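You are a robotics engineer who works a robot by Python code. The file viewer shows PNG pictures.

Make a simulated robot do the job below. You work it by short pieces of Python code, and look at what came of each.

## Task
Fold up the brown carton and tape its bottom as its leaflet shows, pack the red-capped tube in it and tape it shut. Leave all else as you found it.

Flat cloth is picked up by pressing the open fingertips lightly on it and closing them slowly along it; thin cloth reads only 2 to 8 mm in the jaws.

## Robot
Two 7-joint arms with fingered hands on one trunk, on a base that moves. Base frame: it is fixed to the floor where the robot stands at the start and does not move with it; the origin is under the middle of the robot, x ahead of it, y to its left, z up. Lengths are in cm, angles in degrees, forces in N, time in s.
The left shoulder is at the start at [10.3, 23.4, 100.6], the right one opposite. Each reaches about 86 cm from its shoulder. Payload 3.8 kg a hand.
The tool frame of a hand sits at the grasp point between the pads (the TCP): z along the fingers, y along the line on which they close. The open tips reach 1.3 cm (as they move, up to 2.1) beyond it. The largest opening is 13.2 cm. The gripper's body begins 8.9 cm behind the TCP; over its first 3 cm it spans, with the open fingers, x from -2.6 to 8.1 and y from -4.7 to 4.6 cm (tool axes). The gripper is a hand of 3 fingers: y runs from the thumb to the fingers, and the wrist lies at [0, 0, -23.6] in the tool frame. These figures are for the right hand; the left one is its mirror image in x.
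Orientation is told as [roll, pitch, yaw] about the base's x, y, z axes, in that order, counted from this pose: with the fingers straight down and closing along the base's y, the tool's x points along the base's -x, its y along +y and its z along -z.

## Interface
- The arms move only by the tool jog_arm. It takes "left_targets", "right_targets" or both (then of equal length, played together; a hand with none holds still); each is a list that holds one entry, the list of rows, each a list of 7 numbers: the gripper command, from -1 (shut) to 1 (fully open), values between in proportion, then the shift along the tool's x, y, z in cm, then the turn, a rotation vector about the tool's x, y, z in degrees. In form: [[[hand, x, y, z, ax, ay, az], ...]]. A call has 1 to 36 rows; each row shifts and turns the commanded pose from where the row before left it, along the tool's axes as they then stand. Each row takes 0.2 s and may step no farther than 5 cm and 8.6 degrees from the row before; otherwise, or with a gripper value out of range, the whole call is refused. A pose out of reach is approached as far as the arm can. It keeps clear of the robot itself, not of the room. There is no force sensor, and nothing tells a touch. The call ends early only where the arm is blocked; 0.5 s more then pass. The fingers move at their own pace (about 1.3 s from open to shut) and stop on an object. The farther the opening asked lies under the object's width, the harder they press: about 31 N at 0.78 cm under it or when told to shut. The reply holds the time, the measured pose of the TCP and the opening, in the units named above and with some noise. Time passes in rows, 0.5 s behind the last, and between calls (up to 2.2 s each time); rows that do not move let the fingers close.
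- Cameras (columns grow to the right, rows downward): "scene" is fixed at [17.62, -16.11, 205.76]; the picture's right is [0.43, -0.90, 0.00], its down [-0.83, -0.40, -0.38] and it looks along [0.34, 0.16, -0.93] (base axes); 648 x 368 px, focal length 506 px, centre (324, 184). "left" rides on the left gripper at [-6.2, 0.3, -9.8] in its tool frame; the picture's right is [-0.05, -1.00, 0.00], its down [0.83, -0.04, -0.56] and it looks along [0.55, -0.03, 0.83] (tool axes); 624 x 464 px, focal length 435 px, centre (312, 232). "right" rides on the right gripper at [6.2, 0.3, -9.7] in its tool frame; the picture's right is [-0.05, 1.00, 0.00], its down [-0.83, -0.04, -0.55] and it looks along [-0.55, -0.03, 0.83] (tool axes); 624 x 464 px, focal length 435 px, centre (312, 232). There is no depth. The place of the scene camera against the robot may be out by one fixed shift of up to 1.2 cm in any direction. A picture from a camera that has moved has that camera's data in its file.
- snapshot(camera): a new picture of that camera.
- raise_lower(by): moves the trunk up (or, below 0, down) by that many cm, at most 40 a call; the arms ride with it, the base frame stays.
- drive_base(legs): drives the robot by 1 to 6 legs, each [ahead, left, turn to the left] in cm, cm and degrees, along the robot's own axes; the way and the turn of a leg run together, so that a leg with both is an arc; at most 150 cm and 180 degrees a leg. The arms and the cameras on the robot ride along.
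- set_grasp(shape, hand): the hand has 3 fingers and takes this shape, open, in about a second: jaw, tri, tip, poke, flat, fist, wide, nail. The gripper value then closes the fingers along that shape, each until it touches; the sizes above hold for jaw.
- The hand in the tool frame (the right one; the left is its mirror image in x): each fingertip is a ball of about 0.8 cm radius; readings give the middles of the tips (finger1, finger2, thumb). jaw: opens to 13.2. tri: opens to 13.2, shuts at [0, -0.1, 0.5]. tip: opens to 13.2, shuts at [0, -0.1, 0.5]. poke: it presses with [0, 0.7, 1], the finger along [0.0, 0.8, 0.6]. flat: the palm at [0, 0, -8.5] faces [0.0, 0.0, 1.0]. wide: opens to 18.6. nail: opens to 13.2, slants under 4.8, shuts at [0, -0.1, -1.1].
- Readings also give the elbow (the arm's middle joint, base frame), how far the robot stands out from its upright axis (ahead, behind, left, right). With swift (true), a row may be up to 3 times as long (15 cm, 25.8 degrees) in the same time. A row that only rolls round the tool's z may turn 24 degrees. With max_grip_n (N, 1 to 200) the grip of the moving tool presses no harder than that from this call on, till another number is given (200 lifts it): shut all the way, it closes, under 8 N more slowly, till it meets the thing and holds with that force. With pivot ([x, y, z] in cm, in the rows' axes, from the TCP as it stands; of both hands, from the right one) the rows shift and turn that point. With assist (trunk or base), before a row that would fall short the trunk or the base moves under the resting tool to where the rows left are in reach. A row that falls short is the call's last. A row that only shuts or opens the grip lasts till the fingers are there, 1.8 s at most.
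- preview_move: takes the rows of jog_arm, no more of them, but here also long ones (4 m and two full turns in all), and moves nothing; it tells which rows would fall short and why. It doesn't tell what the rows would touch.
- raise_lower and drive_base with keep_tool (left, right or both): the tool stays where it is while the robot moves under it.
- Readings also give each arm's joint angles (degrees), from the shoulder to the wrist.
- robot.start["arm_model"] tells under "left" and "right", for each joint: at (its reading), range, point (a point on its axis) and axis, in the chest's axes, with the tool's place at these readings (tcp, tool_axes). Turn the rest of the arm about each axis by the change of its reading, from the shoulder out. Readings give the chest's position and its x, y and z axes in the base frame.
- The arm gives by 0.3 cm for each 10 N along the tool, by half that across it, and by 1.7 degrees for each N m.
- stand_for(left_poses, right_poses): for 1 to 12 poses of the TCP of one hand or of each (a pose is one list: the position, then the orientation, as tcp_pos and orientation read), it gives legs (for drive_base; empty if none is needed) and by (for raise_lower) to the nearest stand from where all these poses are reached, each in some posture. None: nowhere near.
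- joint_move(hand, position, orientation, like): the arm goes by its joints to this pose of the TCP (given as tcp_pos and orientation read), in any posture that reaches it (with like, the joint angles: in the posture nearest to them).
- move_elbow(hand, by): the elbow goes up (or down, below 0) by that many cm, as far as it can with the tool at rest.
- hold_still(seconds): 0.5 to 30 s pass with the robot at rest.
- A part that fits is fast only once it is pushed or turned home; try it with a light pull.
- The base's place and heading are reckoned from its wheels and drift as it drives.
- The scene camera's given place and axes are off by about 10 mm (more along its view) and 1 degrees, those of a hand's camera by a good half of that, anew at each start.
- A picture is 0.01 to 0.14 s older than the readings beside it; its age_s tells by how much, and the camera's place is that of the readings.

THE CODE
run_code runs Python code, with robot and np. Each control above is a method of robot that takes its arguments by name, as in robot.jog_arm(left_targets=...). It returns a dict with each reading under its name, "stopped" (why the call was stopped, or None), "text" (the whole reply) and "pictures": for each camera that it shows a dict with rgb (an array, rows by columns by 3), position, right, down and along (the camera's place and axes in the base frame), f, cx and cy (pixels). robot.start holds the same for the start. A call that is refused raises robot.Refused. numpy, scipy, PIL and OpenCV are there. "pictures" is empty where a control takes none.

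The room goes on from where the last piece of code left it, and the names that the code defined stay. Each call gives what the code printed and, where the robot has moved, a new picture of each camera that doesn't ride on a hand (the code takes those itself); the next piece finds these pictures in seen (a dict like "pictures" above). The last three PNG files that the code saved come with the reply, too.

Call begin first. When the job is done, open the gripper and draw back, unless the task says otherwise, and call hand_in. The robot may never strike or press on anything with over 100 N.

Request:
begin()

```text
The code runs in /workdir/runs/start0.
t: 0.0
left_tcp_pos: [42.19, 11.88, 95.91]
left_orientation: [-0.1, 0.0, 0.0]
left_width: 13.19
left_shape: jaw
left_fingertips: [[-1.11, 7.35, 0.5], [1.19, 7.43, 0.52], [-0.06, -7.46, 0.45]]
left_joint angles: [119.8, 59.5, -45.3, 113.7, -69.5, 115.2, -2.3]
left_elbow: [38.45, 38.49, 106.14]
right_tcp_pos: [34.44, -14.09, 98.32]
right_orientation: [0.0, -0.1, 0.0]
right_width: 13.21
right_shape: jaw
right_fingertips: [[1.25, 7.44, 0.45], [-1.23, 7.37, 0.48], [0.0, -7.54, 0.39]]
right_joint angles: [125.1, 66.9, -42.7, 126.3, 124.9, -111.9, 8.3]
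right_elbow: [35.85, -41.34, 109.43]
trunk travel left (down, up): [-30.0, 18.2]
robot x, y, heading: [-0.2, 0.1, 0.2]
stands out: [51.0, 28.9, 45.6, 48.7]
chest position: [5.59, 0.05, 100.03]
chest axes: [[0.8433, 0.0, -0.5375], [0.0, 1.0, 0.0], [0.5375, 0.0, 0.8433]]
at 0 s; pictures: scene
```

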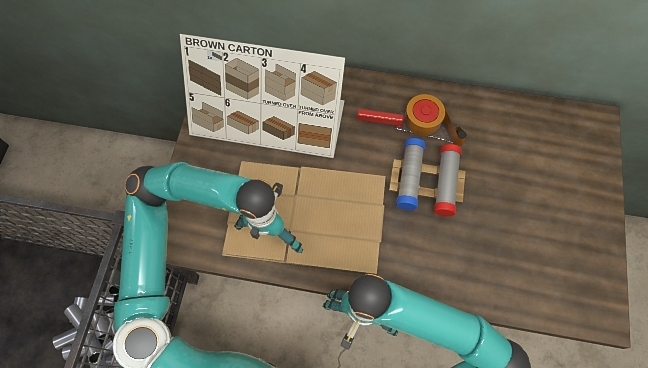

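```python
from PIL import Image
import json
print(robot.start.keys())
print(robot.start['text'])
print(robot.start['arm_model'])
p=robot.start['pictures']['scene']
print({k:v for k,v in p.items() if k!='rgb'})
im=Image.fromarray(p['rgb']); im.crop((160,20,500,290)).resize((1360,1080),Image.LANCZOS).save('scene_z.png')
for c in ['left','right']:
    r=robot.snapshot(camera=c)
    q=r['pictures'][c]
    print({k:v for k,v in q.items() if k!='rgb'})
    Image.fromarray(q['rgb']).save(c+'.png')
```

```text
dict_keys(['stopped', 'text', 't', 'left_tcp_pos', 'left_orientation', 'left_width', 'left_shape', 'left_fingertips', 'left_joint angles', 'left_elbow', 'right_tcp_pos', 'right_orientation', 'right_width', 'right_shape', 'right_fingertips', 'right_joint angles', 'right_elbow', 'trunk travel left (down, up)', 'robot x, y, heading', 'stands out', 'chest position', 'chest axes', 'pictures', 'arm_model'])
t: 0.0
left_tcp_pos: [42.19, 11.88, 95.91]
left_orientation: [-0.1, 0.0, 0.0]
left_width: 13.19
left_shape: jaw
left_fingertips: [[-1.11, 7.35, 0.5], [1.19, 7.43, 0.52], [-0.06, -7.46, 0.45]]
left_joint angles: [119.8, 59.5, -45.3, 113.7, -69.5, 115.2, -2.3]
left_elbow: [38.45, 38.49, 106.14]
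right_tcp_pos: [34.44, -14.09, 98.32]
right_orientation: [0.0, -0.1, 0.0]
right_width: 13.21
right_shape: jaw
right_fingertips: [[1.25, 7.44, 0.45], [-1.23, 7.37, 0.48], [0.0, -7.54, 0.39]]
right_joint angles: [125.1, 66.9, -42.7, 126.3, 124.9, -111.9, 8.3]
right_elbow: [35.85, -41.34, 109.43]
trunk travel left (down, up): [-30.0, 18.2]
robot x, y, heading: [-0.2, 0.1, 0.2]
stands out: [51.0, 28.9, 45.6, 48.7]
chest position: [5.59, 0.05, 100.03]
chest axes: [[0.8433, 0.0, -0.5375], [0.0, 1.0, 0.0], [0.5375, 0.0, 0.8433]]
{'left': {'at': [119.79, 59.45, -45.32, 113.73, -69.53, 115.16, -2.26], 'range': [[-66.0, 170.0], [-23.0, 147.0], [-147.0, 147.0], [2.0, 144.0], [-164.0, 164.0], [-115.0, 115.0], [-172.0, 172.0]], 'point': [[2.0, 17.39, 0.0], [3.77, 23.39, 2.92], [9.98, 28.55, 8.24], [24.67, 38.37, 22.59], [24.6, 30.31, 28.45], [20.59, 12.01, 36.1], [23.54, 12.01, 31.46]], 'axis': [[0.0, -0.9553, -0.2955], [-0.4968, -0.2565, 0.8291], [-0.6422, -0.5339, -0.55], [0.7637, -0.3842, -0.5188], [0.1983, 0.9044, -0.3778], [0.8426, 0.0396, 0.537], [-0.5375, 0.0001, 0.8433]], 'slides': [False, False, False, False, False, False, False], 'tcp': [33.29, 12.0, 16.17], 'tool_axes': [[-0.8433, -0.0001, -0.5375], [0.0, 1.0, -0.0001], [0.5375, -0.0001, -0.8433]]}, 'right': {'at': [125.12, 66.89, -42.66, 126.33, 124.86, -111.88, 8.32], 'range': [[-66.0, 170.0], [-23.0, 147.0], [-147.0, 147.0], [2.0, 144.0], [-164.0, 164.0], [-115.0, 115.0], [-172.0, 172.0]], 'point': [[2.0, -17.39, 0.0], [3.67, -23.34, 3.07], [8.79, -29.33, 8.69], [20.72, -41.26, 23.95], [19.0, -32.8, 28.93], [12.65, -14.22, 33.85], [15.6, -14.22, 29.21]], 'axis': [[0.0, -0.9553, 0.2955], [0.5753, -0.2417, -0.7814], [0.529, -0.6187, 0.5808], [-0.8486, -0.3859, 0.3619], [-0.3137, 0.9179, 0.2432], [0.8346, 0.1444, 0.5315],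 [0.537, 0.001, -0.8436]], 'slides': [False, False, False, False, False, False, False], 'tcp': [25.34, -14.2, 13.92], 'tool_axes': [[-0.8436, 0.0003, -0.537], [-0.0003, 1.0, 0.001], [0.537, 0.001, -0.8436]]}}
{'position': array([ 17.62, -16.11, 205.76]), 'right': array([ 0.431 , -0.9024,  0.    ]), 'down': array([-0.8347, -0.3987, -0.3799]), 'along': array([ 0.3428,  0.1637, -0.925 ]), 'f': 505.5, 'cx': 324.0, 'cy': 184.0, 'age_s': 0.103}
{'position': array([ 48.45,  12.32, 105.7 ]), 'right': array([ 5.220e-02, -9.986e-01,  9.000e-04]), 'down': array([-0.8297, -0.0429,  0.5566]), 'along': array([-0.5558, -0.0298, -0.8308]), 'f': 435.1, 'cx': 312.0, 'cy': 232.0, 'age_s': 0.039}
{'position': array([ 28.1 , -13.86, 108.01]), 'right': array([5.260e-02, 9.986e-01, 6.000e-04]), 'down': array([ 0.8311, -0.0442,  0.5543]), 'along': array([ 0.5536, -0.0286, -0.8324]), 'f': 435.1, 'cx': 312.0, 'cy': 232.0, 'age_s': 0.04}
at 0 s; pictures: scene_z.png, left.png, right.png
```

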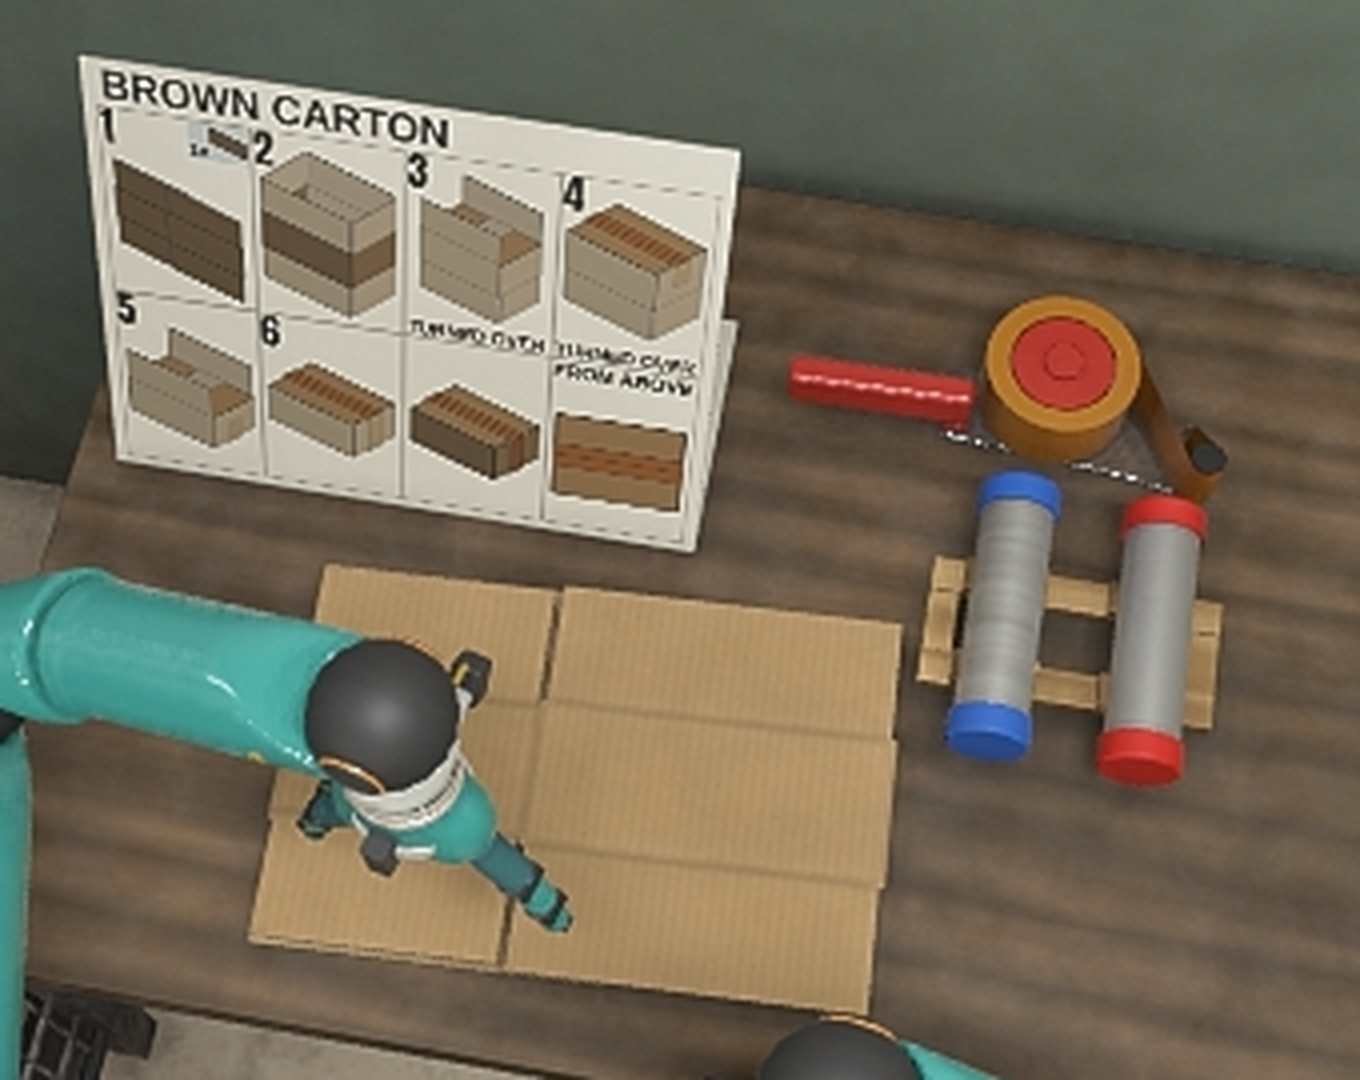

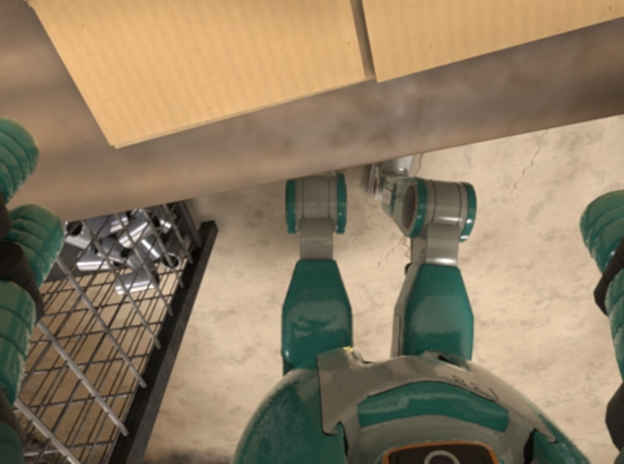

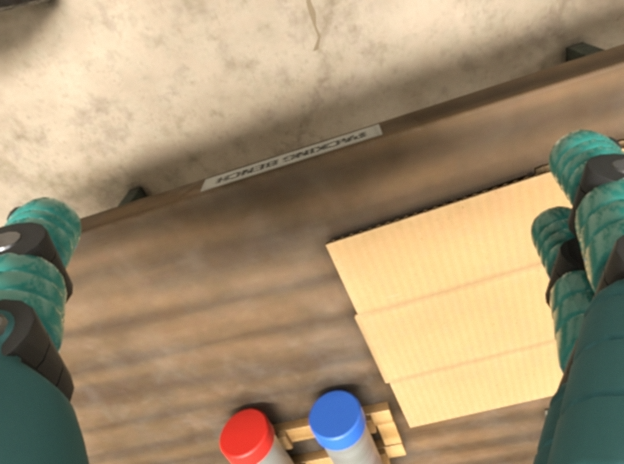

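```python
src = r'''
import numpy as np, cv2, time
from PIL import Image, ImageDraw
from scipy.spatial.transform import Rotation as Rot, Slerp
np.set_printoptions(precision=2, suppress=True, linewidth=150)
R0=np.diag([-1.,1,-1])
def o2R(o): return Rot.from_euler('xyz',o,degrees=True).as_matrix()@R0
def R2o(R): return Rot.from_matrix(R@R0.T).as_euler('xyz',degrees=True)
def unit(v):
    v=np.array(v,float); return v/np.linalg.norm(v)
def Rzy(z,y):
    z=unit(z); y=np.array(y,float); y=unit(y-z*(y@z)); x=np.cross(y,z); return np.column_stack([x,y,z])
def Rzx(z,x):
    z=unit(z); x=np.array(x,float); x=unit(x-z*(x@z)); y=np.cross(z,x); return np.column_stack([x,y,z])
def rot(ax,deg): return Rot.from_rotvec(unit(ax)*np.radians(deg)).as_matrix()
def ray(p,u,v):
    d=p['along']+p['right']*(u-p['cx'])/p['f']+p['down']*(v-p['cy'])/p['f']
    return np.array(p['position'],float),unit(d)
def onz(p,u,v,z):
    o,d=ray(p,u,v); return o+d*(z-o[2])/d[2]
def onplane(p,u,v,p0,n):
    o,d=ray(p,u,v); n=np.array(n,float); return o+d*((np.array(p0)-o)@n)/(d@n)
def proj(p,X):
    X=np.array(X,float)-p['position']; z=X@p['along']
    return np.stack([p['cx']+p['f']*(X@p['right'])/z,p['cy']+p['f']*(X@p['down'])/z],-1)
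def tri(*obs):
    A=np.zeros((3,3));b=np.zeros(3);rs=[]
    for p,u,v in obs:
        o,d=ray(p,u,v);M=np.eye(3)-np.outer(d,d);A+=M;b+=M@o;rs.append((o,M))
    X=np.linalg.solve(A,b); return X,np.array([np.linalg.norm(M@(X-o)) for o,M in rs])
def zoom(p,box,name,s=None,grid=20):
    im=Image.fromarray(p['rgb']); x0,y0,x1,y1=box
    if s is None: s=min(1200/(x1-x0),1000/(y1-y0))
    im=im.crop(box).resize((int((x1-x0)*s),int((y1-y0)*s)),Image.BICUBIC)
    if grid:
        d=ImageDraw.Draw(im)
        for x in range((x0//grid+1)*grid,x1,grid):
            d.line([((x-x0)*s,0),((x-x0)*s,8)],fill=(255,255,0)); d.text(((x-x0)*s+2,8),str(x),fill=(255,255,0))
            for y in range((y0//grid+1)*grid,y1,grid):
                d.ellipse([(x-x0)*s-1,(y-y0)*s-1,(x-x0)*s+1,(y-y0)*s+1],fill=(0,255,255))
        for y in range((y0//grid+1)*grid,y1,grid):
            d.line([(0,(y-y0)*s),(8,(y-y0)*s)],fill=(255,255,0)); d.text((10,(y-y0)*s-5),str(y),fill=(255,255,0))
    im.save(name)
'''
open('h1.py','w').write(src); exec(src)
S0=robot.start['pictures']['scene']
L0=robot.snapshot(camera='left')['pictures']['left']; Rr0=robot.snapshot(camera='right')['pictures']['right']
print(tri((S0,377.3,272.8),(Rr0,326,245)))
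print(tri((S0,222.5,255),(L0,113,146)))
print(tri((S0,285,261.5),(L0,370,81)))
print(tri((S0,385.3,176.3),(Rr0,410,427)))
```

```text
(array([ 48.36, -15.04,  79.54]), array([1.26, 1.26]))
(array([36.22, 23.15, 78.48]), array([1.67, 1.67]))
(array([41.22,  7.33, 75.51]), array([0.78, 0.78]))
(array([73.06, -6.66, 80.21]), array([1.24, 1.24]))
at 0 s; pictures: none, as the robot has not moved
```

```python
src2 = r'''
ST={'last':robot.start,'cmd':{}, 'g':{'left':1.0,'right':1.0}}
def meas(h,r=None):
    r=r or ST['last']; return np.array(r[h+'_tcp_pos'],float),o2R(r[h+'_orientation'])
def sync(h=None):
    for k in ([h] if h else ['left','right']): ST['cmd'][k]=meas(k)
def upd(r):
    if 'left_tcp_pos' in r: ST['last']=r
    return r
def angd(A,B): return np.degrees(np.linalg.norm(Rot.from_matrix(A.T@B).as_rotvec()))
def status(hs=('left','right')):
    r=ST['last']
    for h in hs:
        p,R=meas(h); cp,cR=ST['cmd'][h]
        print(h,'pos',p,'ori',np.array(r[h+'_orientation']),'w',r[h+'_width'],'| err',p-cp,'%.1f'%angd(R,cR),'| q',np.round(r[h+'_joint angles']).astype(int),'elb',np.round(r[h+'_elbow']))
    print('t',r['t'],'base',r['robot x, y, heading'],'trunk',r['trunk travel left (down, up)'],'stopped',r['stopped'])
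def nsteps(a,b,v,w): return max(1,int(np.ceil(max(np.linalg.norm(b[0]-a[0])/v,angd(a[1],b[1])/w)-1e-6)))
def interp(a,b,n):
    rv=Rot.from_matrix(a[1].T@b[1]).as_rotvec()
    return [(a[0]+(b[0]-a[0])*i/n,a[1]@Rot.from_rotvec(rv*i/n).as_matrix()) for i in range(1,n+1)]
def torows(start,poses,gs):
    rows=[];p,R=start
    for (q,Q),g in zip(poses,gs):
        rows.append([float(g)]+[float(x) for x in R.T@(q-p)]+[float(x) for x in np.degrees(Rot.from_matrix(R.T@Q).as_rotvec())]); p,R=q,Q
    return rows
def play(paths,grips=None,**kw):
    # paths: {hand:[(p,R),...]} of equal length, one per row
    n=len(next(iter(paths.values()))); grips=grips or {}
    G={h:(list(grips[h]) if isinstance(grips.get(h),(list,np.ndarray)) else [grips[h] if grips.get(h) is not None else ST['g'][h]]*n) for h in paths}
    for i in range(0,n,36):
        a={h+'_targets':[torows(ST['cmd'][h],paths[h][i:i+36],G[h][i:i+36])] for h in paths}
        r=upd(robot.jog_arm(**a,**kw))
        for h in paths: ST['cmd'][h]=paths[h][i:i+36][-1]; ST['g'][h]=G[h][i:i+36][-1]
        if r['stopped']:
            print('STOPPED:',r['stopped'])
            for h in paths: sync(h)
            return False
    return True
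def tgt(h,p=None,R=None,d=None,cur=None):
    cp,cR=cur or ST['cmd'][h]
    p=cp.copy() if p is None else np.array(p,float)
    if d is not None: p=p+np.array(d,float)
    if R is None: R=cR
    elif np.shape(R)==(3,): R=o2R(R)
    return p,R
def go(h,p=None,R=None,d=None,g=None,v=3.5,w=8,**kw):
    a=ST['cmd'][h]; b=tgt(h,p,R,d)
    return play({h:interp(a,b,nsteps(a,b,v,w))},{h:g},**kw)
def way(h,pts,g=None,v=3.5,w=8,**kw):
    a=ST['cmd'][h]; P=[]
    for q in pts:
        b=tgt(h,q[0],q[1],cur=a); P+=interp(a,b,nsteps(a,b,v,w)); a=b
    return play({h:P},{h:g},**kw)
def go2(L,R_,gl=None,gr=None,v=3.5,w=8,**kw):
    a=ST['cmd']['left'];c=ST['cmd']['right']; b=tgt('left',*L); d=tgt('right',*R_)
    n=max(nsteps(a,b,v,w),nsteps(c,d,v,w))
    return play({'left':interp(a,b,n),'right':interp(c,d,n)},{'left':gl,'right':gr},**kw)
def grip(h,g,**kw): return play({h:[ST['cmd'][h]]},{h:g},**kw)
def gw(w): return float(np.clip(w/13.2*2-1,-1,1))
def prev(h,pts):
    a=ST['cmd'][h]; P=[]
    for q in pts:
        a=tgt(h,q[0],q[1],cur=a); P.append(a)
    r=robot.preview_move(**{h+'_targets':[torows(ST['cmd'][h],P,[ST['g'][h]]*len(P))]}); print(r['text']); return r
PICS=[]
def snap(c,name=None,flip=False):
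    r=robot.snapshot(camera=c); q=r['pictures'][c]
    upd(r); q['cam']=c
    if c!='scene': q['pose']=meas(c)
    PICS.append(q); q['id']=len(PICS)-1
    if name:
        im=Image.fromarray(q['rgb'])
        if flip: im=im.rotate(180)
        im.resize((im.width*2,im.height*2),Image.BICUBIC).save(name+'.png')
    return q
sync()
'''
open('h2.py','w').write(src2); exec(src2)
for nm,uv in dict(lb=(189,135),rb=(334,157),gunh=(358,113),roll=(425,111),tubeR=(448,180),tubeB=(411,173),t1=(630,347),t2=(619,106),t3=(166,262),t4=(186,116)).items(): print(nm,onz(S0,*uv,78))
r=robot.snapshot(camera='right'); print(r['text'])
prev('right',[([50,0,112],[0,-25,18])])
```

```text
lb [62.01 47.66 78.  ]
rb [73.53  7.49 78.  ]
gunh [89.3  7.2 78. ]
roll [ 98.29 -10.09  78.  ]
tubeR [ 80.69 -23.66  78.  ]
tubeB [ 78.26 -13.73  78.  ]
t1 [ 58.42 -78.45  78.  ]
t2 [124.25 -60.56  78.  ]
t3 [27.92 33.8  78.  ]
t4 [66.95 51.68 78.  ]
taken
every row is in reach
right fingertips at the last pose, as now bent (base frame): [[46.8, 6.6, 111.0], [48.9, 7.3, 112.0], [52.4, -7.2, 111.6]]
at 0 s; pictures: scene
```

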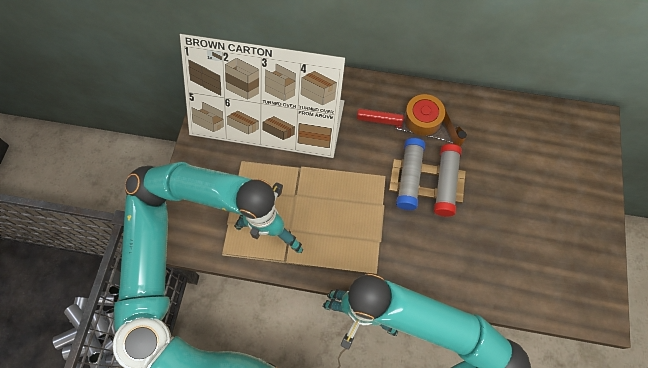

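```python
prev('left',[([46,22,105],[0,-85,16])])
go('left',[46,22,105],[0,-85,16]); status()
q=snap('left','a')
```

```text
left hand would fall short: row 1 (row 1: joint 4, 6 at its end (1 is at the shoulder); short by 6.1 cm and 37.0 degrees; the last pose is in reach with the trunk moved by -15.0 cm; with assist the robot looks for a place from which the rows are in reach)
left fingertips at the last pose, as now bent (base frame): [[44.6, 29.4, 106.2], [44.4, 29.3, 103.8], [48.5, 15.0, 105.0]]
left pos [ 44.65  17.73 101.05] ori [  4.1 -47.5   5.9] w 13.19 | err [-1.35 -4.27 -3.95] 38.0 | q [137  75 -59 144 -97 110  12] elb [ 32.  44. 114.]
right pos [ 34.45 -14.08  98.28] ori [ 0.  -0.1  0. ] w 13.21 | err [ 0.01  0.01 -0.04] 0.0 | q [ 124   67  -43  127  124 -112    8] elb [ 36. -41. 109.]
t 1.9 base [-0.2, 0.1, 0.2] trunk [-30.0, 18.2] stopped None
at 2 s; pictures: scene, a.png
```

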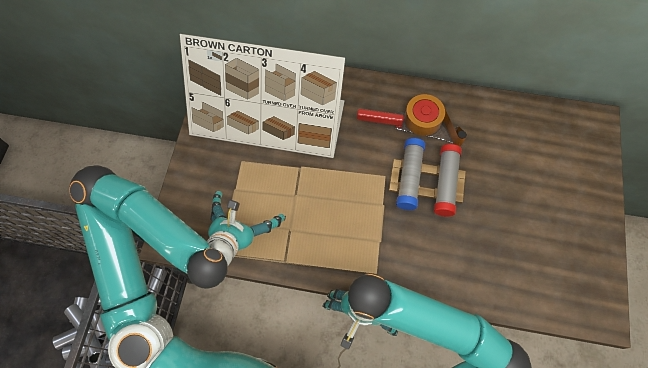

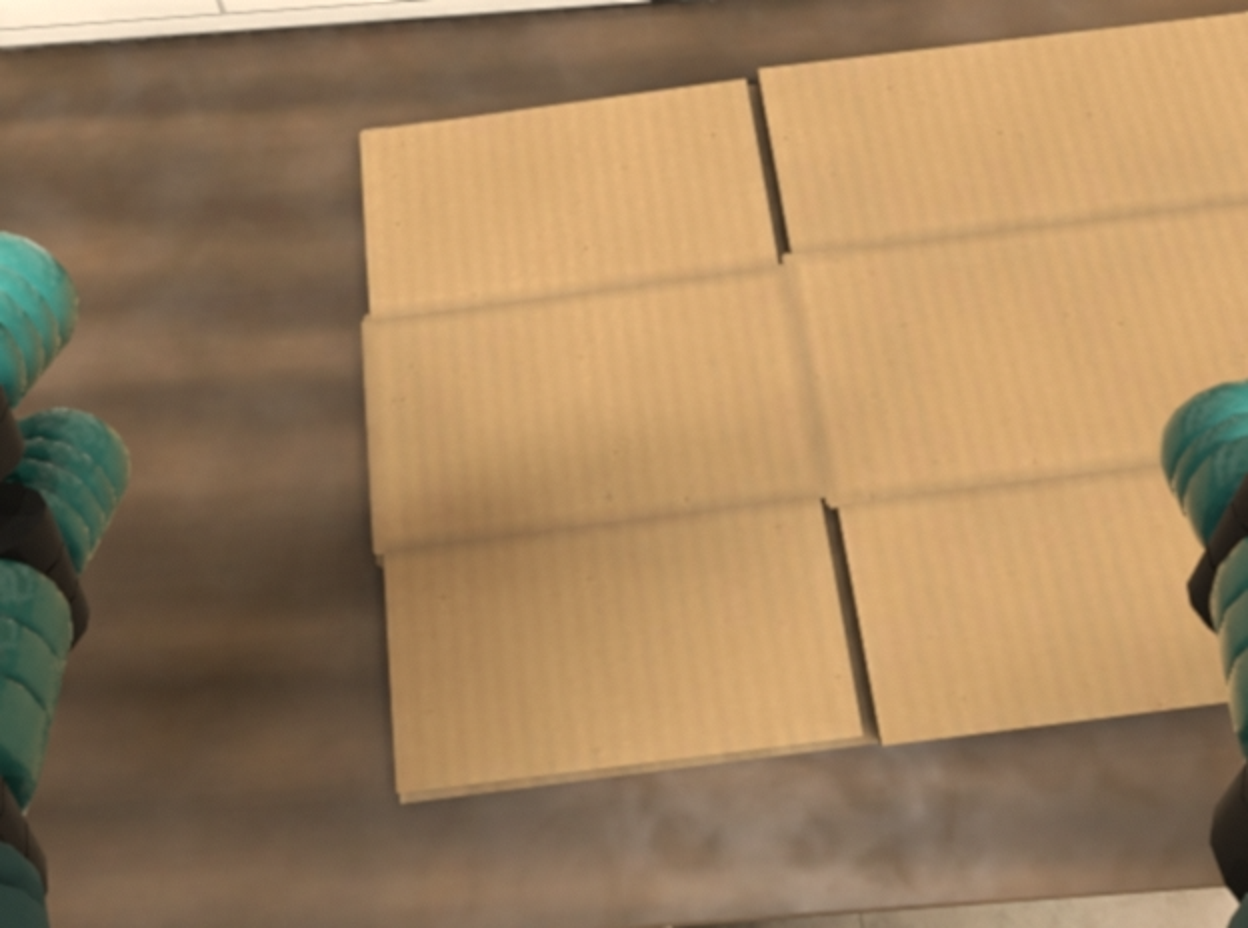

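```python
print(ST['last']['text']); print(ST['last'].keys())
sync()
AM=robot.start['arm_model']
def fk_chest(h,q,full=False):
    m=AM[h]; R=np.eye(3); t=np.zeros(3); pts=[];axs=[]
    for i in range(7):
        a=np.array(m['axis'][i]); p=np.array(m['point'][i])
        pts.append(R@p+t); axs.append(R@a)
        Ri=Rot.from_rotvec(a/np.linalg.norm(a)*np.radians(q[i]-m['at'][i])).as_matrix()
        t=R@(p-Ri@p)+t; R=R@Ri
    P=R@np.array(m['tcp'])+t; Q=R@np.array(m['tool_axes']).T
    return (P,Q,np.array(pts),np.array(axs)) if full else (P,Q)
def chest(r=None):
    r=r or ST['last']; return np.array(r['chest position']),np.array(r['chest axes']).T
c,C=chest()
for h in ['left','right']:
    P,Q,pts,axs=fk_chest(h,ST['last'][h+'_joint angles'],True)
    print(c+C@P,R2o(C@Q)); print(c+pts@C.T)
```

```text
t: 1.9
left_tcp_pos: [44.65, 17.73, 101.05]
left_orientation: [4.1, -47.5, 5.9]
left_width: 13.19
left_shape: jaw
left_fingertips: [[-1.11, 7.35, 0.5], [1.19, 7.43, 0.52], [-0.06, -7.46, 0.45]]
left_joint angles: [136.8, 75.2, -59.0, 144.1, -96.6, 110.1, 11.8]
left_elbow: [31.71, 43.69, 113.86]
left hand out of reach, approached as far as the arm can: row 7 (row 7: joint 4 at its end (1 is at the shoulder); short by 1.0 cm and 6.0 degrees)
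right_tcp_pos: [34.45, -14.08, 98.28]
right_orientation: [0.0, -0.1, 0.0]
right_width: 13.21
right_shape: jaw
right_fingertips: [[1.25, 7.44, 0.45], [-1.23, 7.37, 0.48], [0.0, -7.54, 0.39]]
right_joint angles: [124.2, 66.9, -42.7, 126.8, 124.3, -111.5, 8.2]
right_elbow: [35.69, -41.17, 109.43]
left joints allow a turn about the tool's z of: [180.0, -160.0]
trunk travel left (down, up): [-30.0, 18.2]
robot x, y, heading: [-0.2, 0.1, 0.2]
stands out: [47.3, 28.8, 50.5, 48.7]
chest position: [5.39, -0.11, 100.59]
chest axes: [[0.8455, 0.0, -0.5339], [0.0, 1.0, 0.0001], [0.5339, 0.0, 0.8455]]
dict_keys(['stopped', 'text', 't', 'left_tcp_pos', 'left_orientation', 'left_width', 'left_shape', 'left_fingertips', 'left_joint angles', 'left_elbow', 'left hand out of reach, approached as far as the arm can', 'right_tcp_pos', 'right_orientation', 'right_width', 'right_shape', 'right_fingertips', 'right_joint angles', 'right_elbow', "left joints allow a turn about the tool's z of", 'trunk travel left (down, up)', 'robot x, y, heading', 'stands out', 'chest position', 'chest axes', 'pictures'])
[ 44.45  17.66 101.14] [  4.1  -47.49   6.  ]
[[  7.08  17.28  99.52]
 [ 10.06  23.14 101.63]
 [ 16.22  29.87 104.83]
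 [ 32.04  43.53 113.86]
 [ 32.07  33.83 116.14]
 [ 27.34  14.17 117.07]
 [ 31.32  14.99 113.36]]
[ 34.3  -14.3   98.27] [0.09 0.05 0.01]
[[  7.08 -17.5   99.52]
 [ 10.13 -23.46 101.19]
 [ 17.47 -29.47 103.11]
 [ 35.75 -41.46 109.39]
 [ 37.   -32.96 114.45]
 [ 34.32 -14.33 121.9 ]
 [ 34.31 -14.33 116.4 ]]
at 2 s; pictures: none, as the robot has not moved
```

```python
src3=r'''
def flags(r): return {k:v for k,v in r.items() if any(s in k for s in ['out of reach','block','short','assist','bump'])}
def play(paths,grips=None,**kw):
    n=len(next(iter(paths.values()))); grips=grips or {}
    G={h:(list(grips[h]) if isinstance(grips.get(h),(list,np.ndarray)) else [grips[h] if grips.get(h) is not None else ST['g'][h]]*n) for h in paths}
    for i in range(0,n,36):
        a={h+'_targets':[torows(ST['cmd'][h],paths[h][i:i+36],G[h][i:i+36])] for h in paths}
        r=upd(robot.jog_arm(**a,**kw))
        for h in paths: ST['cmd'][h]=paths[h][i:i+36][-1]; ST['g'][h]=G[h][i:i+36][-1]
        ex={k:v for k,v in r.items() if k not in robot.start and 'allow a turn' not in k}
        if ex: print('EXTRA',ex)
        if r['stopped'] or flags(r):
            print('STOPPED:',r['stopped'])
            for h in paths: sync(h)
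            return False
    return True
'''
open('h3.py','w').write(src3); exec(src3)
prev('left',[([52,20,103],[0,-55,15]),([56,22,112],[0,-78,15])])
```

```text
every row is in reach
left fingertips at the last pose, as now bent (base frame): [[54.6, 29.4, 113.1], [54.2, 29.2, 110.7], [58.2, 14.9, 111.9]]
at 2 s; pictures: scene
```

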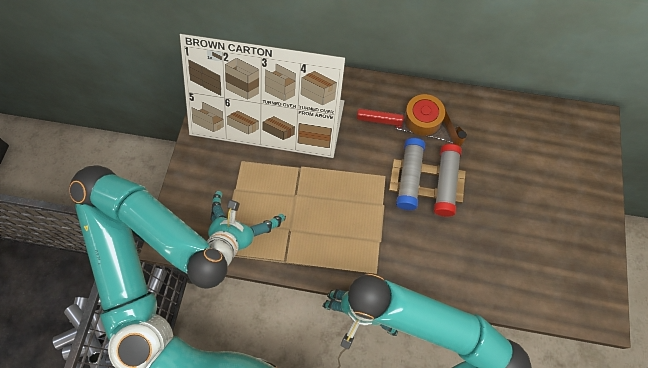

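```python
way('left',[([52,20,103],[0,-55,15]),([56,22,112],[0,-78,15])]); status()
q=snap('left','a')
```

```text
left pos [ 55.65  22.08 112.3 ] ori [ -0.3 -78.   15.6] w 13.19 | err [-0.35  0.08  0.3 ] 0.3 | q [ 142   81  -74  136 -134  103    1] elb [ 29.  46. 115.]
right pos [ 34.44 -14.09  98.33] ori [ 0.  -0.1  0. ] w 13.21 | err [-0.01 -0.01  0.05] 0.0 | q [ 125   67  -43  126  125 -112    8] elb [ 36. -41. 109.]
t 3.5 base [-0.2, 0.1, 0.2] trunk [-30.4, 17.7] stopped None
at 3 s; pictures: scene, a.png
```

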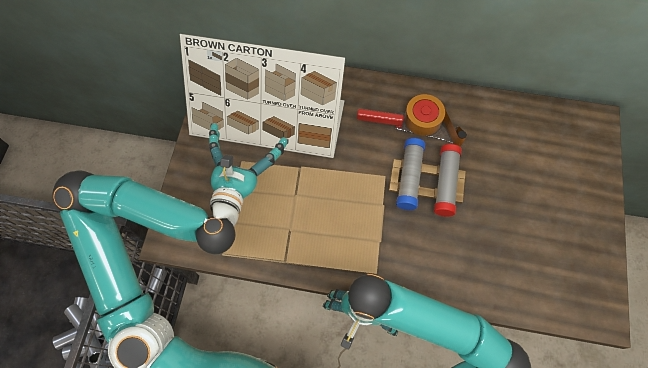

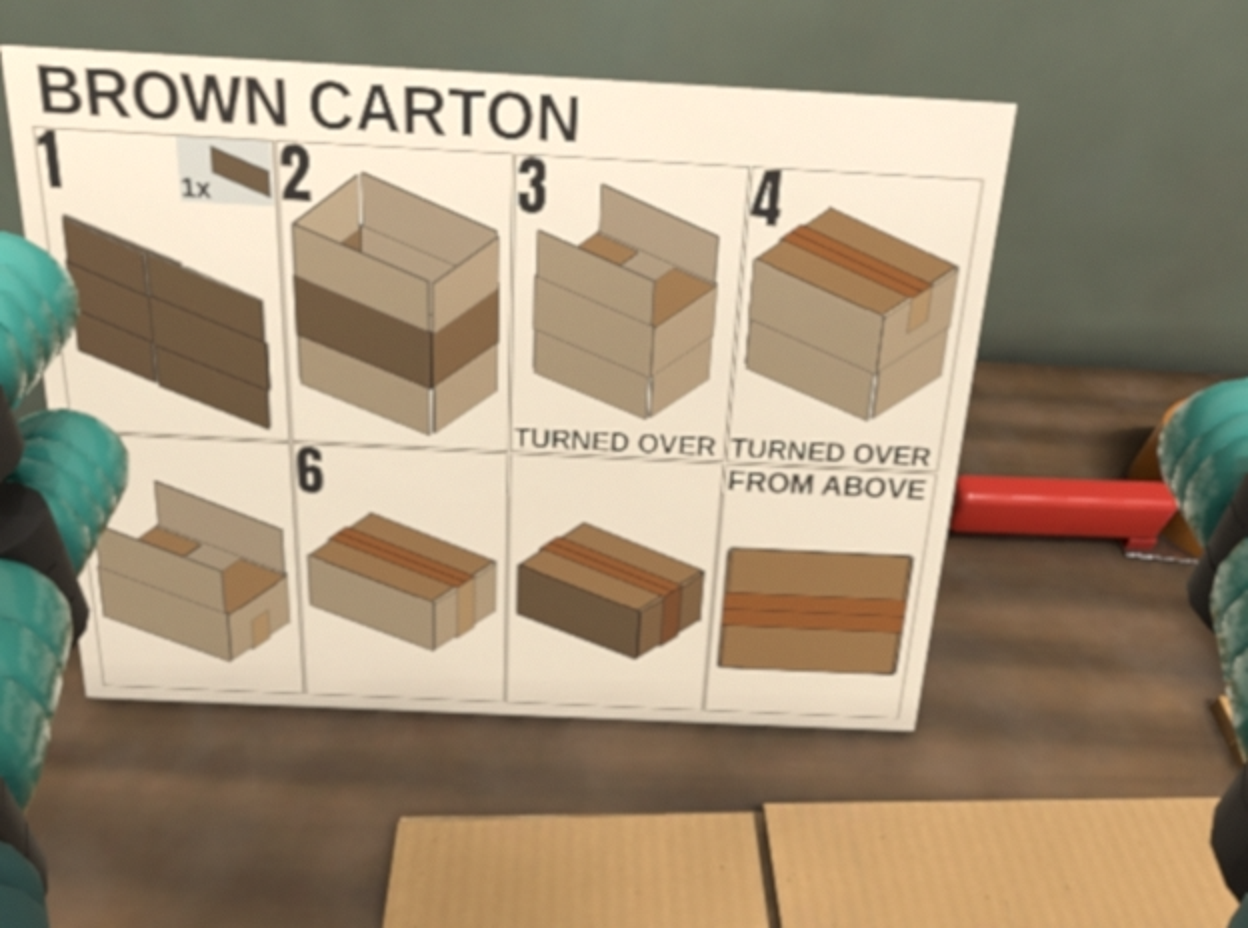

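```python
zoom(q,(250,70,500,350),'z1.png',grid=0)
go('left',[66,2,108],[0,-72,-15]); status(['left'])
q=snap('left','a')
go('left',[76,0,102],[0,-68,-20]); status(['left'])
q=snap('left','b')
```

```text
left pos [ 65.72   2.02 108.1 ] ori [ -0.2 -71.9 -14.8] w 13.19 | err [-0.28  0.02  0.1 ] 0.1 | q [ 135   60  -74  112 -137   70  -12] elb [ 37.  37. 112.]
t 5.5 base [-0.2, 0.1, 0.2] trunk [-30.4, 17.7] stopped None
left pos [ 75.96   0.23 102.12] ori [  0.  -67.8 -20. ] w 13.19 | err [-0.04  0.23  0.12] 0.2 | q [ 131   52  -80   88 -134   50  -24] elb [ 40.  33. 109.]
t 6.8 base [-0.2, 0.1, 0.2] trunk [-30.4, 17.7] stopped None
at 7 s; pictures: scene, z1.png, a.png, b.png
```

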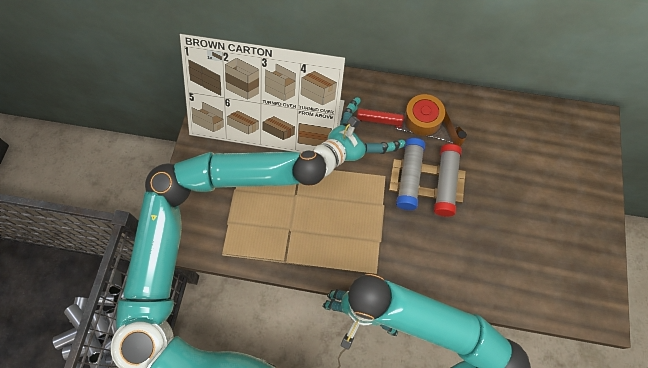

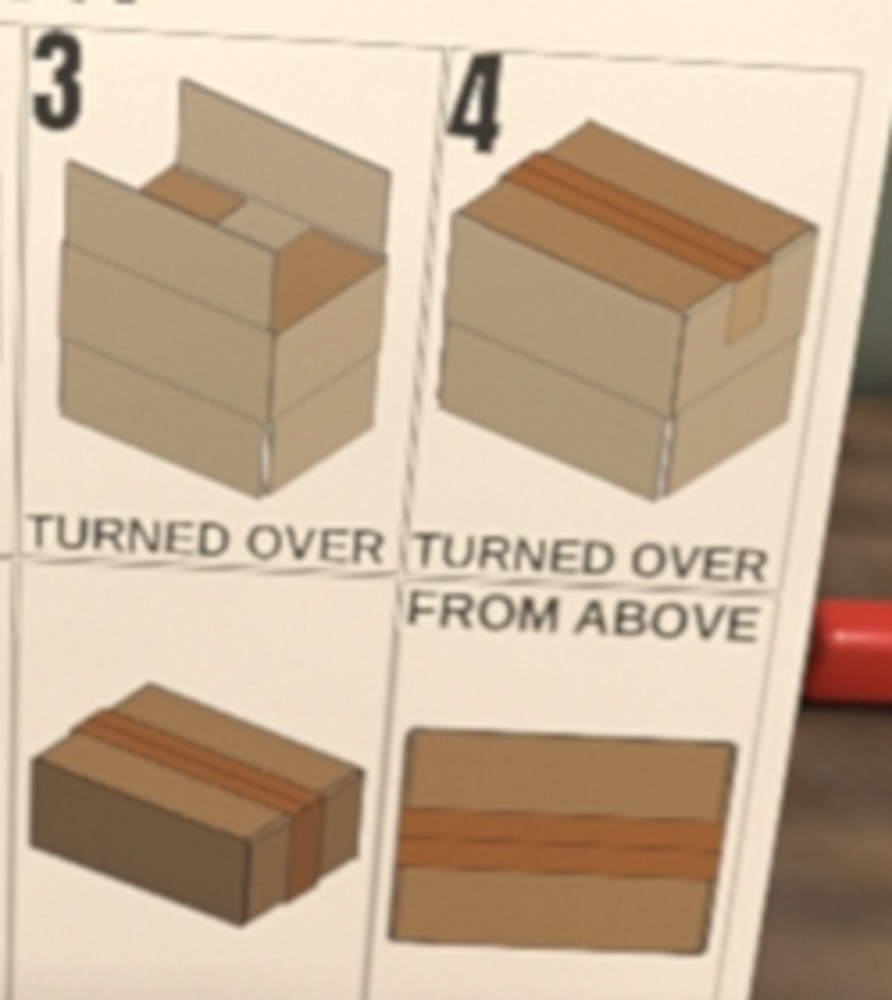

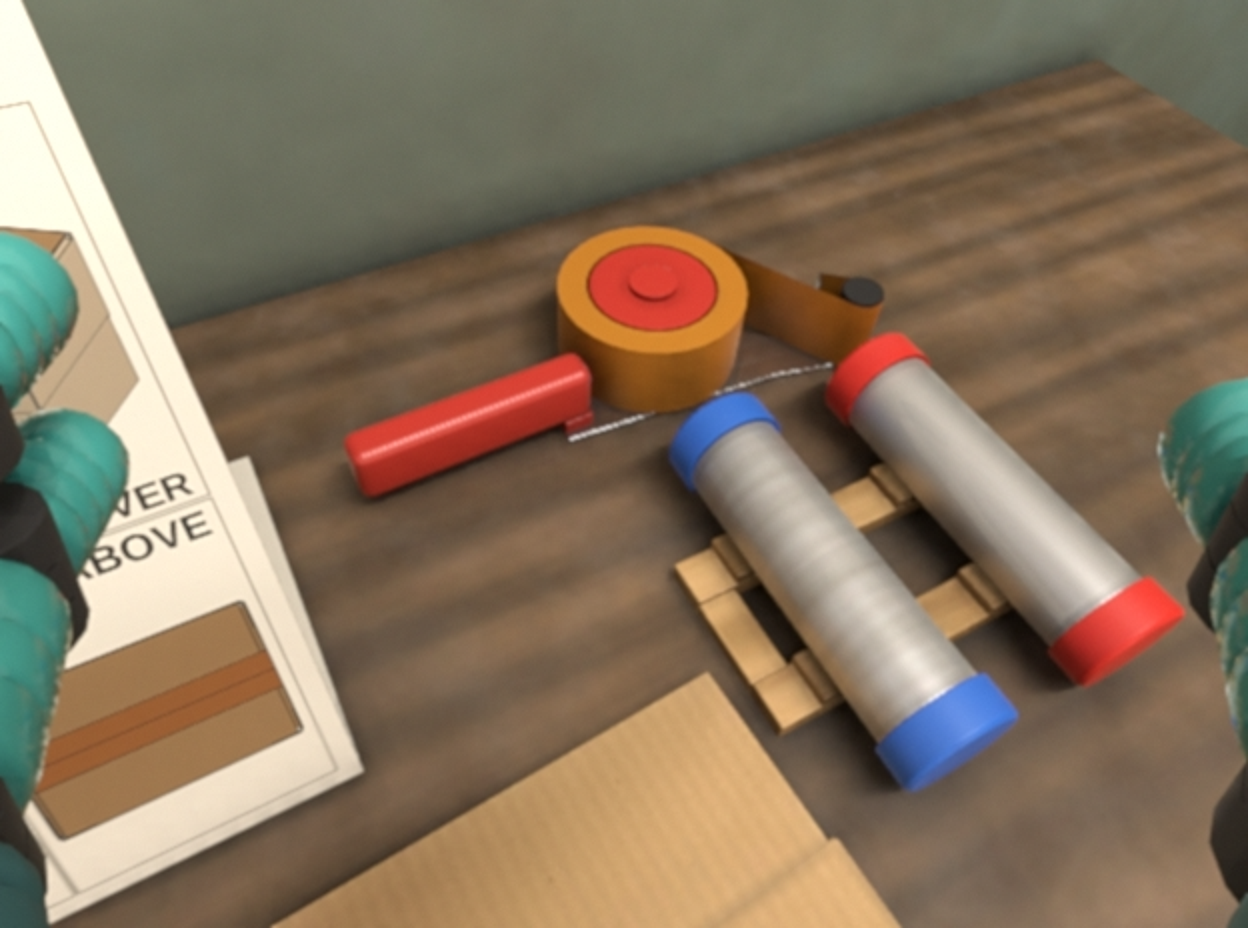

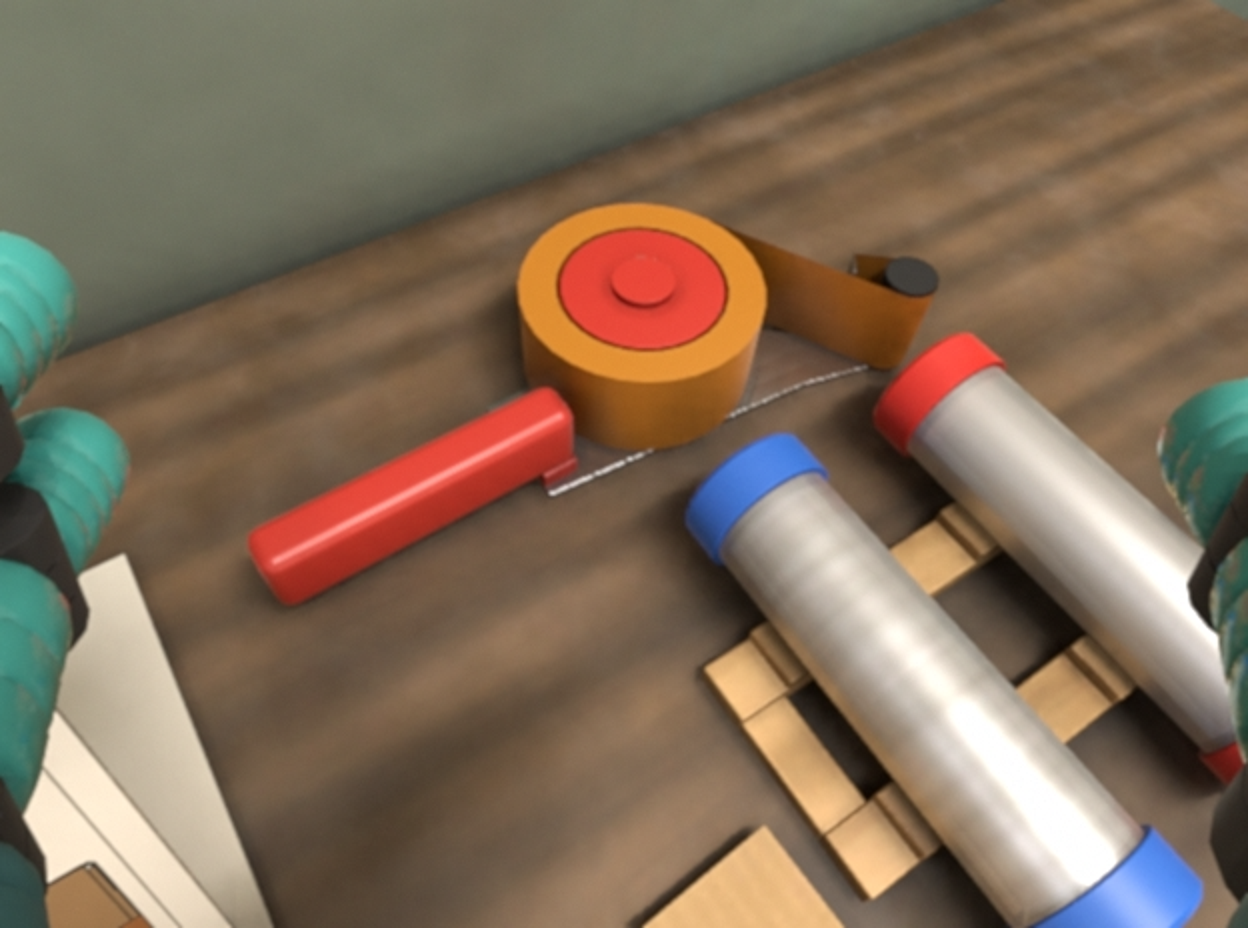

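```python
src4=r'''
from scipy.optimize import least_squares
AM=robot.start['arm_model']
_A={h:(np.array([unit(a) for a in AM[h]['axis']]),np.array(AM[h]['point']),np.array(AM[h]['at']),np.array(AM[h]['range']),np.array(AM[h]['tcp']),np.array(AM[h]['tool_axes']).T) for h in ['left','right']}
def _rod(a,t):
    K=np.array([[0,-a[2],a[1]],[a[2],0,-a[0]],[-a[1],a[0],0]]); return np.eye(3)+np.sin(t)*K+(1-np.cos(t))*K@K
def fk_chest(h,q,full=False):
    ax,pt,at,rg,tcp,ta=_A[h]; R=np.eye(3); t=np.zeros(3); pts=[];axs=[]
    for i in range(7):
        pts.append(R@pt[i]+t); axs.append(R@ax[i])
        Ri=_rod(ax[i],np.radians(q[i]-at[i])); t=R@(pt[i]-Ri@pt[i])+t; R=R@Ri
    P=R@tcp+t; Q=R@ta
    return (P,Q,np.array(pts),np.array(axs)) if full else (P,Q)
def chest(r=None):
    r=r or ST['last']; return np.array(r['chest position']),np.array(r['chest axes']).T
def fk(h,q,ch=None):
    c,C=ch or chest(); P,Q,pts,axs=fk_chest(h,q,True); return c+C@P,C@Q,c+pts@C.T
def ik(h,p,R,q0=None,ch=None,it=60,marg=4):
    c,C=ch or chest(); pt=C.T@(np.array(p,float)-c); Rt=C.T@R
    rg=_A[h][3]; lo=rg[:,0]+marg; hi=rg[:,1]-marg; mid=rg.mean(1); half=(rg[:,1]-rg[:,0])/2
    q=np.array(ST['last'][h+'_joint angles'] if q0 is None else q0,float)
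    for k in range(it):
        P,Q,pts,axs=fk_chest(h,q,True)
        e=np.r_[(pt-P)/20,Rot.from_matrix(Rt@Q.T).as_rotvec()]
        if np.linalg.norm(e)<2e-3 and k>3: break
        J=np.vstack([np.cross(axs,P-pts).T/20,axs.T])
        n=np.linalg.norm(e)
        if n>0.4: e=e*0.4/n
        u=(q-mid)/half; null=-0.15*u**7 if k<it-10 else 0*u
        free=np.ones(7)
        for _ in range(3):
            Jf=J*free; Ji=Jf.T@np.linalg.inv(Jf@Jf.T+2e-3*np.eye(6))
            dq=np.degrees(Ji@e+(np.eye(7)-Ji@Jf)@(null*free))
            bad=((q<=lo+1e-6)&(dq<0))|((q>=hi-1e-6)&(dq>0))
            if not (bad&(free>0)).any(): break
            free[bad]=0
        q=np.clip(q+dq,lo,hi)
    P,Q=fk_chest(h,q)
    return q,np.linalg.norm(P-pt),angd(Q,Rt)
def ikall(h,p,R,ch=None,n=24,seed=0):
    rs=np.random.RandomState(seed); rg=_A[h][3]; out=[]
    for i in range(n):
        q0=np.r_[rs.uniform(40,150),rs.uniform(10,90),rs.uniform(-90,20),rs.uniform(40,130),rs.uniform(-150,150),rs.uniform(-100,100),rs.uniform(-150,150)]
        q,e,a=ik(h,p,R,q0,ch)
        if e<0.3 and a<1: out.append(q)
    return out
def margin(h,q):
    rg=_A[h][3]; return float(np.min(np.minimum(q-rg[:,0],rg[:,1]-q)))
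def ikpath(h,poses,q0=None,ch=None,verbose=True):
    q=q0; out=[]; worst=(0,0)
    for p,R in poses:
        q,e,a=ik(h,p,R,q,ch,it=30); out.append(q); worst=(max(worst[0],e),max(worst[1],a))
        if verbose: print(np.round(q).astype(int),'%.1f %.1f'%(e,a),'elb',np.round(fk(h,q,ch)[2][3]))
    return out,worst
def jm(h,p,R,like=None):
    o=R2o(R) if np.shape(R)==(3,3) else R
    kw={} if like is None else {'like':[float(x) for x in like]}
    r=upd(robot.joint_move(hand=h,position=[float(x) for x in p],orientation=[float(x) for x in o],**kw)); sync(h)
    if r['stopped']: print('STOPPED',r['stopped'])
    return r
def shape(h,s):
    r=upd(robot.set_grasp(shape=s,hand=h)); ST['g'][h]=1.0; return r
def tips(h):
    p,R=meas(h); return p+np.array(ST['last'][h+'_fingertips'])@R.T
'''
open('h4.py','w').write(src4); exec(src4)
t=time.time()
for q in ikall('right',[48,-28,100],o2R([0,30,180]),n=12): print(np.round(q),fk('right',q)[2][3])
print(time.time()-t)
print(o2R([0,30,180]))
```

```text
[116.  98. -44. 127. -84.  95. -30.] [ 22.42 -52.13 109.38]
[ 44. 140.   9. 122. 118. -59. 137.] [ 11.96 -45.36 123.04]
[ 42. 137.  12. 122. 116. -62. 139.] [ 12.79 -46.58 121.78]
[  95.   87.  -16.  126.   91. -108.  151.] [ 26.63 -51.17 104.1 ]
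[102.  93. -27. 126. -86. 101. -30.] [ 24.34 -51.89 106.91]
[ 143.  -17.   75.  128.  -89. -110.   13.] [ 33.33  -1.42 107.04]
[-34. 119. 100. 120. -84.  88. -33.] [ 19.69 -51.37 111.67]
[ 143.  -17.   76.  128.  -89. -110.   13.] [ 33.16  -1.31 107.31]
[ 95.  87. -16. 126. -89. 108. -29.] [ 26.54 -51.21 104.2 ]
[  95.   87.  -16.  126.   91. -109.  151.] [ 26.72 -51.13 103.99]
0.13405275344848633
[[ 0.87 -0.    0.5 ]
 [-0.   -1.   -0.  ]
 [ 0.5   0.   -0.87]]
at 7 s; pictures: none, as the robot has not moved
```

```python
go('left',[54,14,106],[0,-50,10])
qa=snap('left')
jm('right',[54,-26,104],[0,40,190],like=[116,80,-44,120,-84,95,-10]); status()
qb=snap('right','b'); qa=snap('left','a')
```

```text
left pos [ 53.78  14.17 106.16] ori [  0.2 -50.   10. ] w 13.19 | err [-0.22  0.17  0.16] 0.2 | q [ 147   69  -73  123 -105  100    2] elb [ 33.  40. 117.]
right pos [ 53.92 -25.93 104.01] ori [  -0.3   40.1 -170.1] w 13.22 | err [0. 0. 0.] 0.0 | q [111  93 -38 119 -91  88 -43] elb [ 25. -51. 108.]
t 14.8 base [-0.2, 0.1, 0.2] trunk [-29.9, 18.2] stopped None
at 15 s; pictures: scene, b.png, a.png
```

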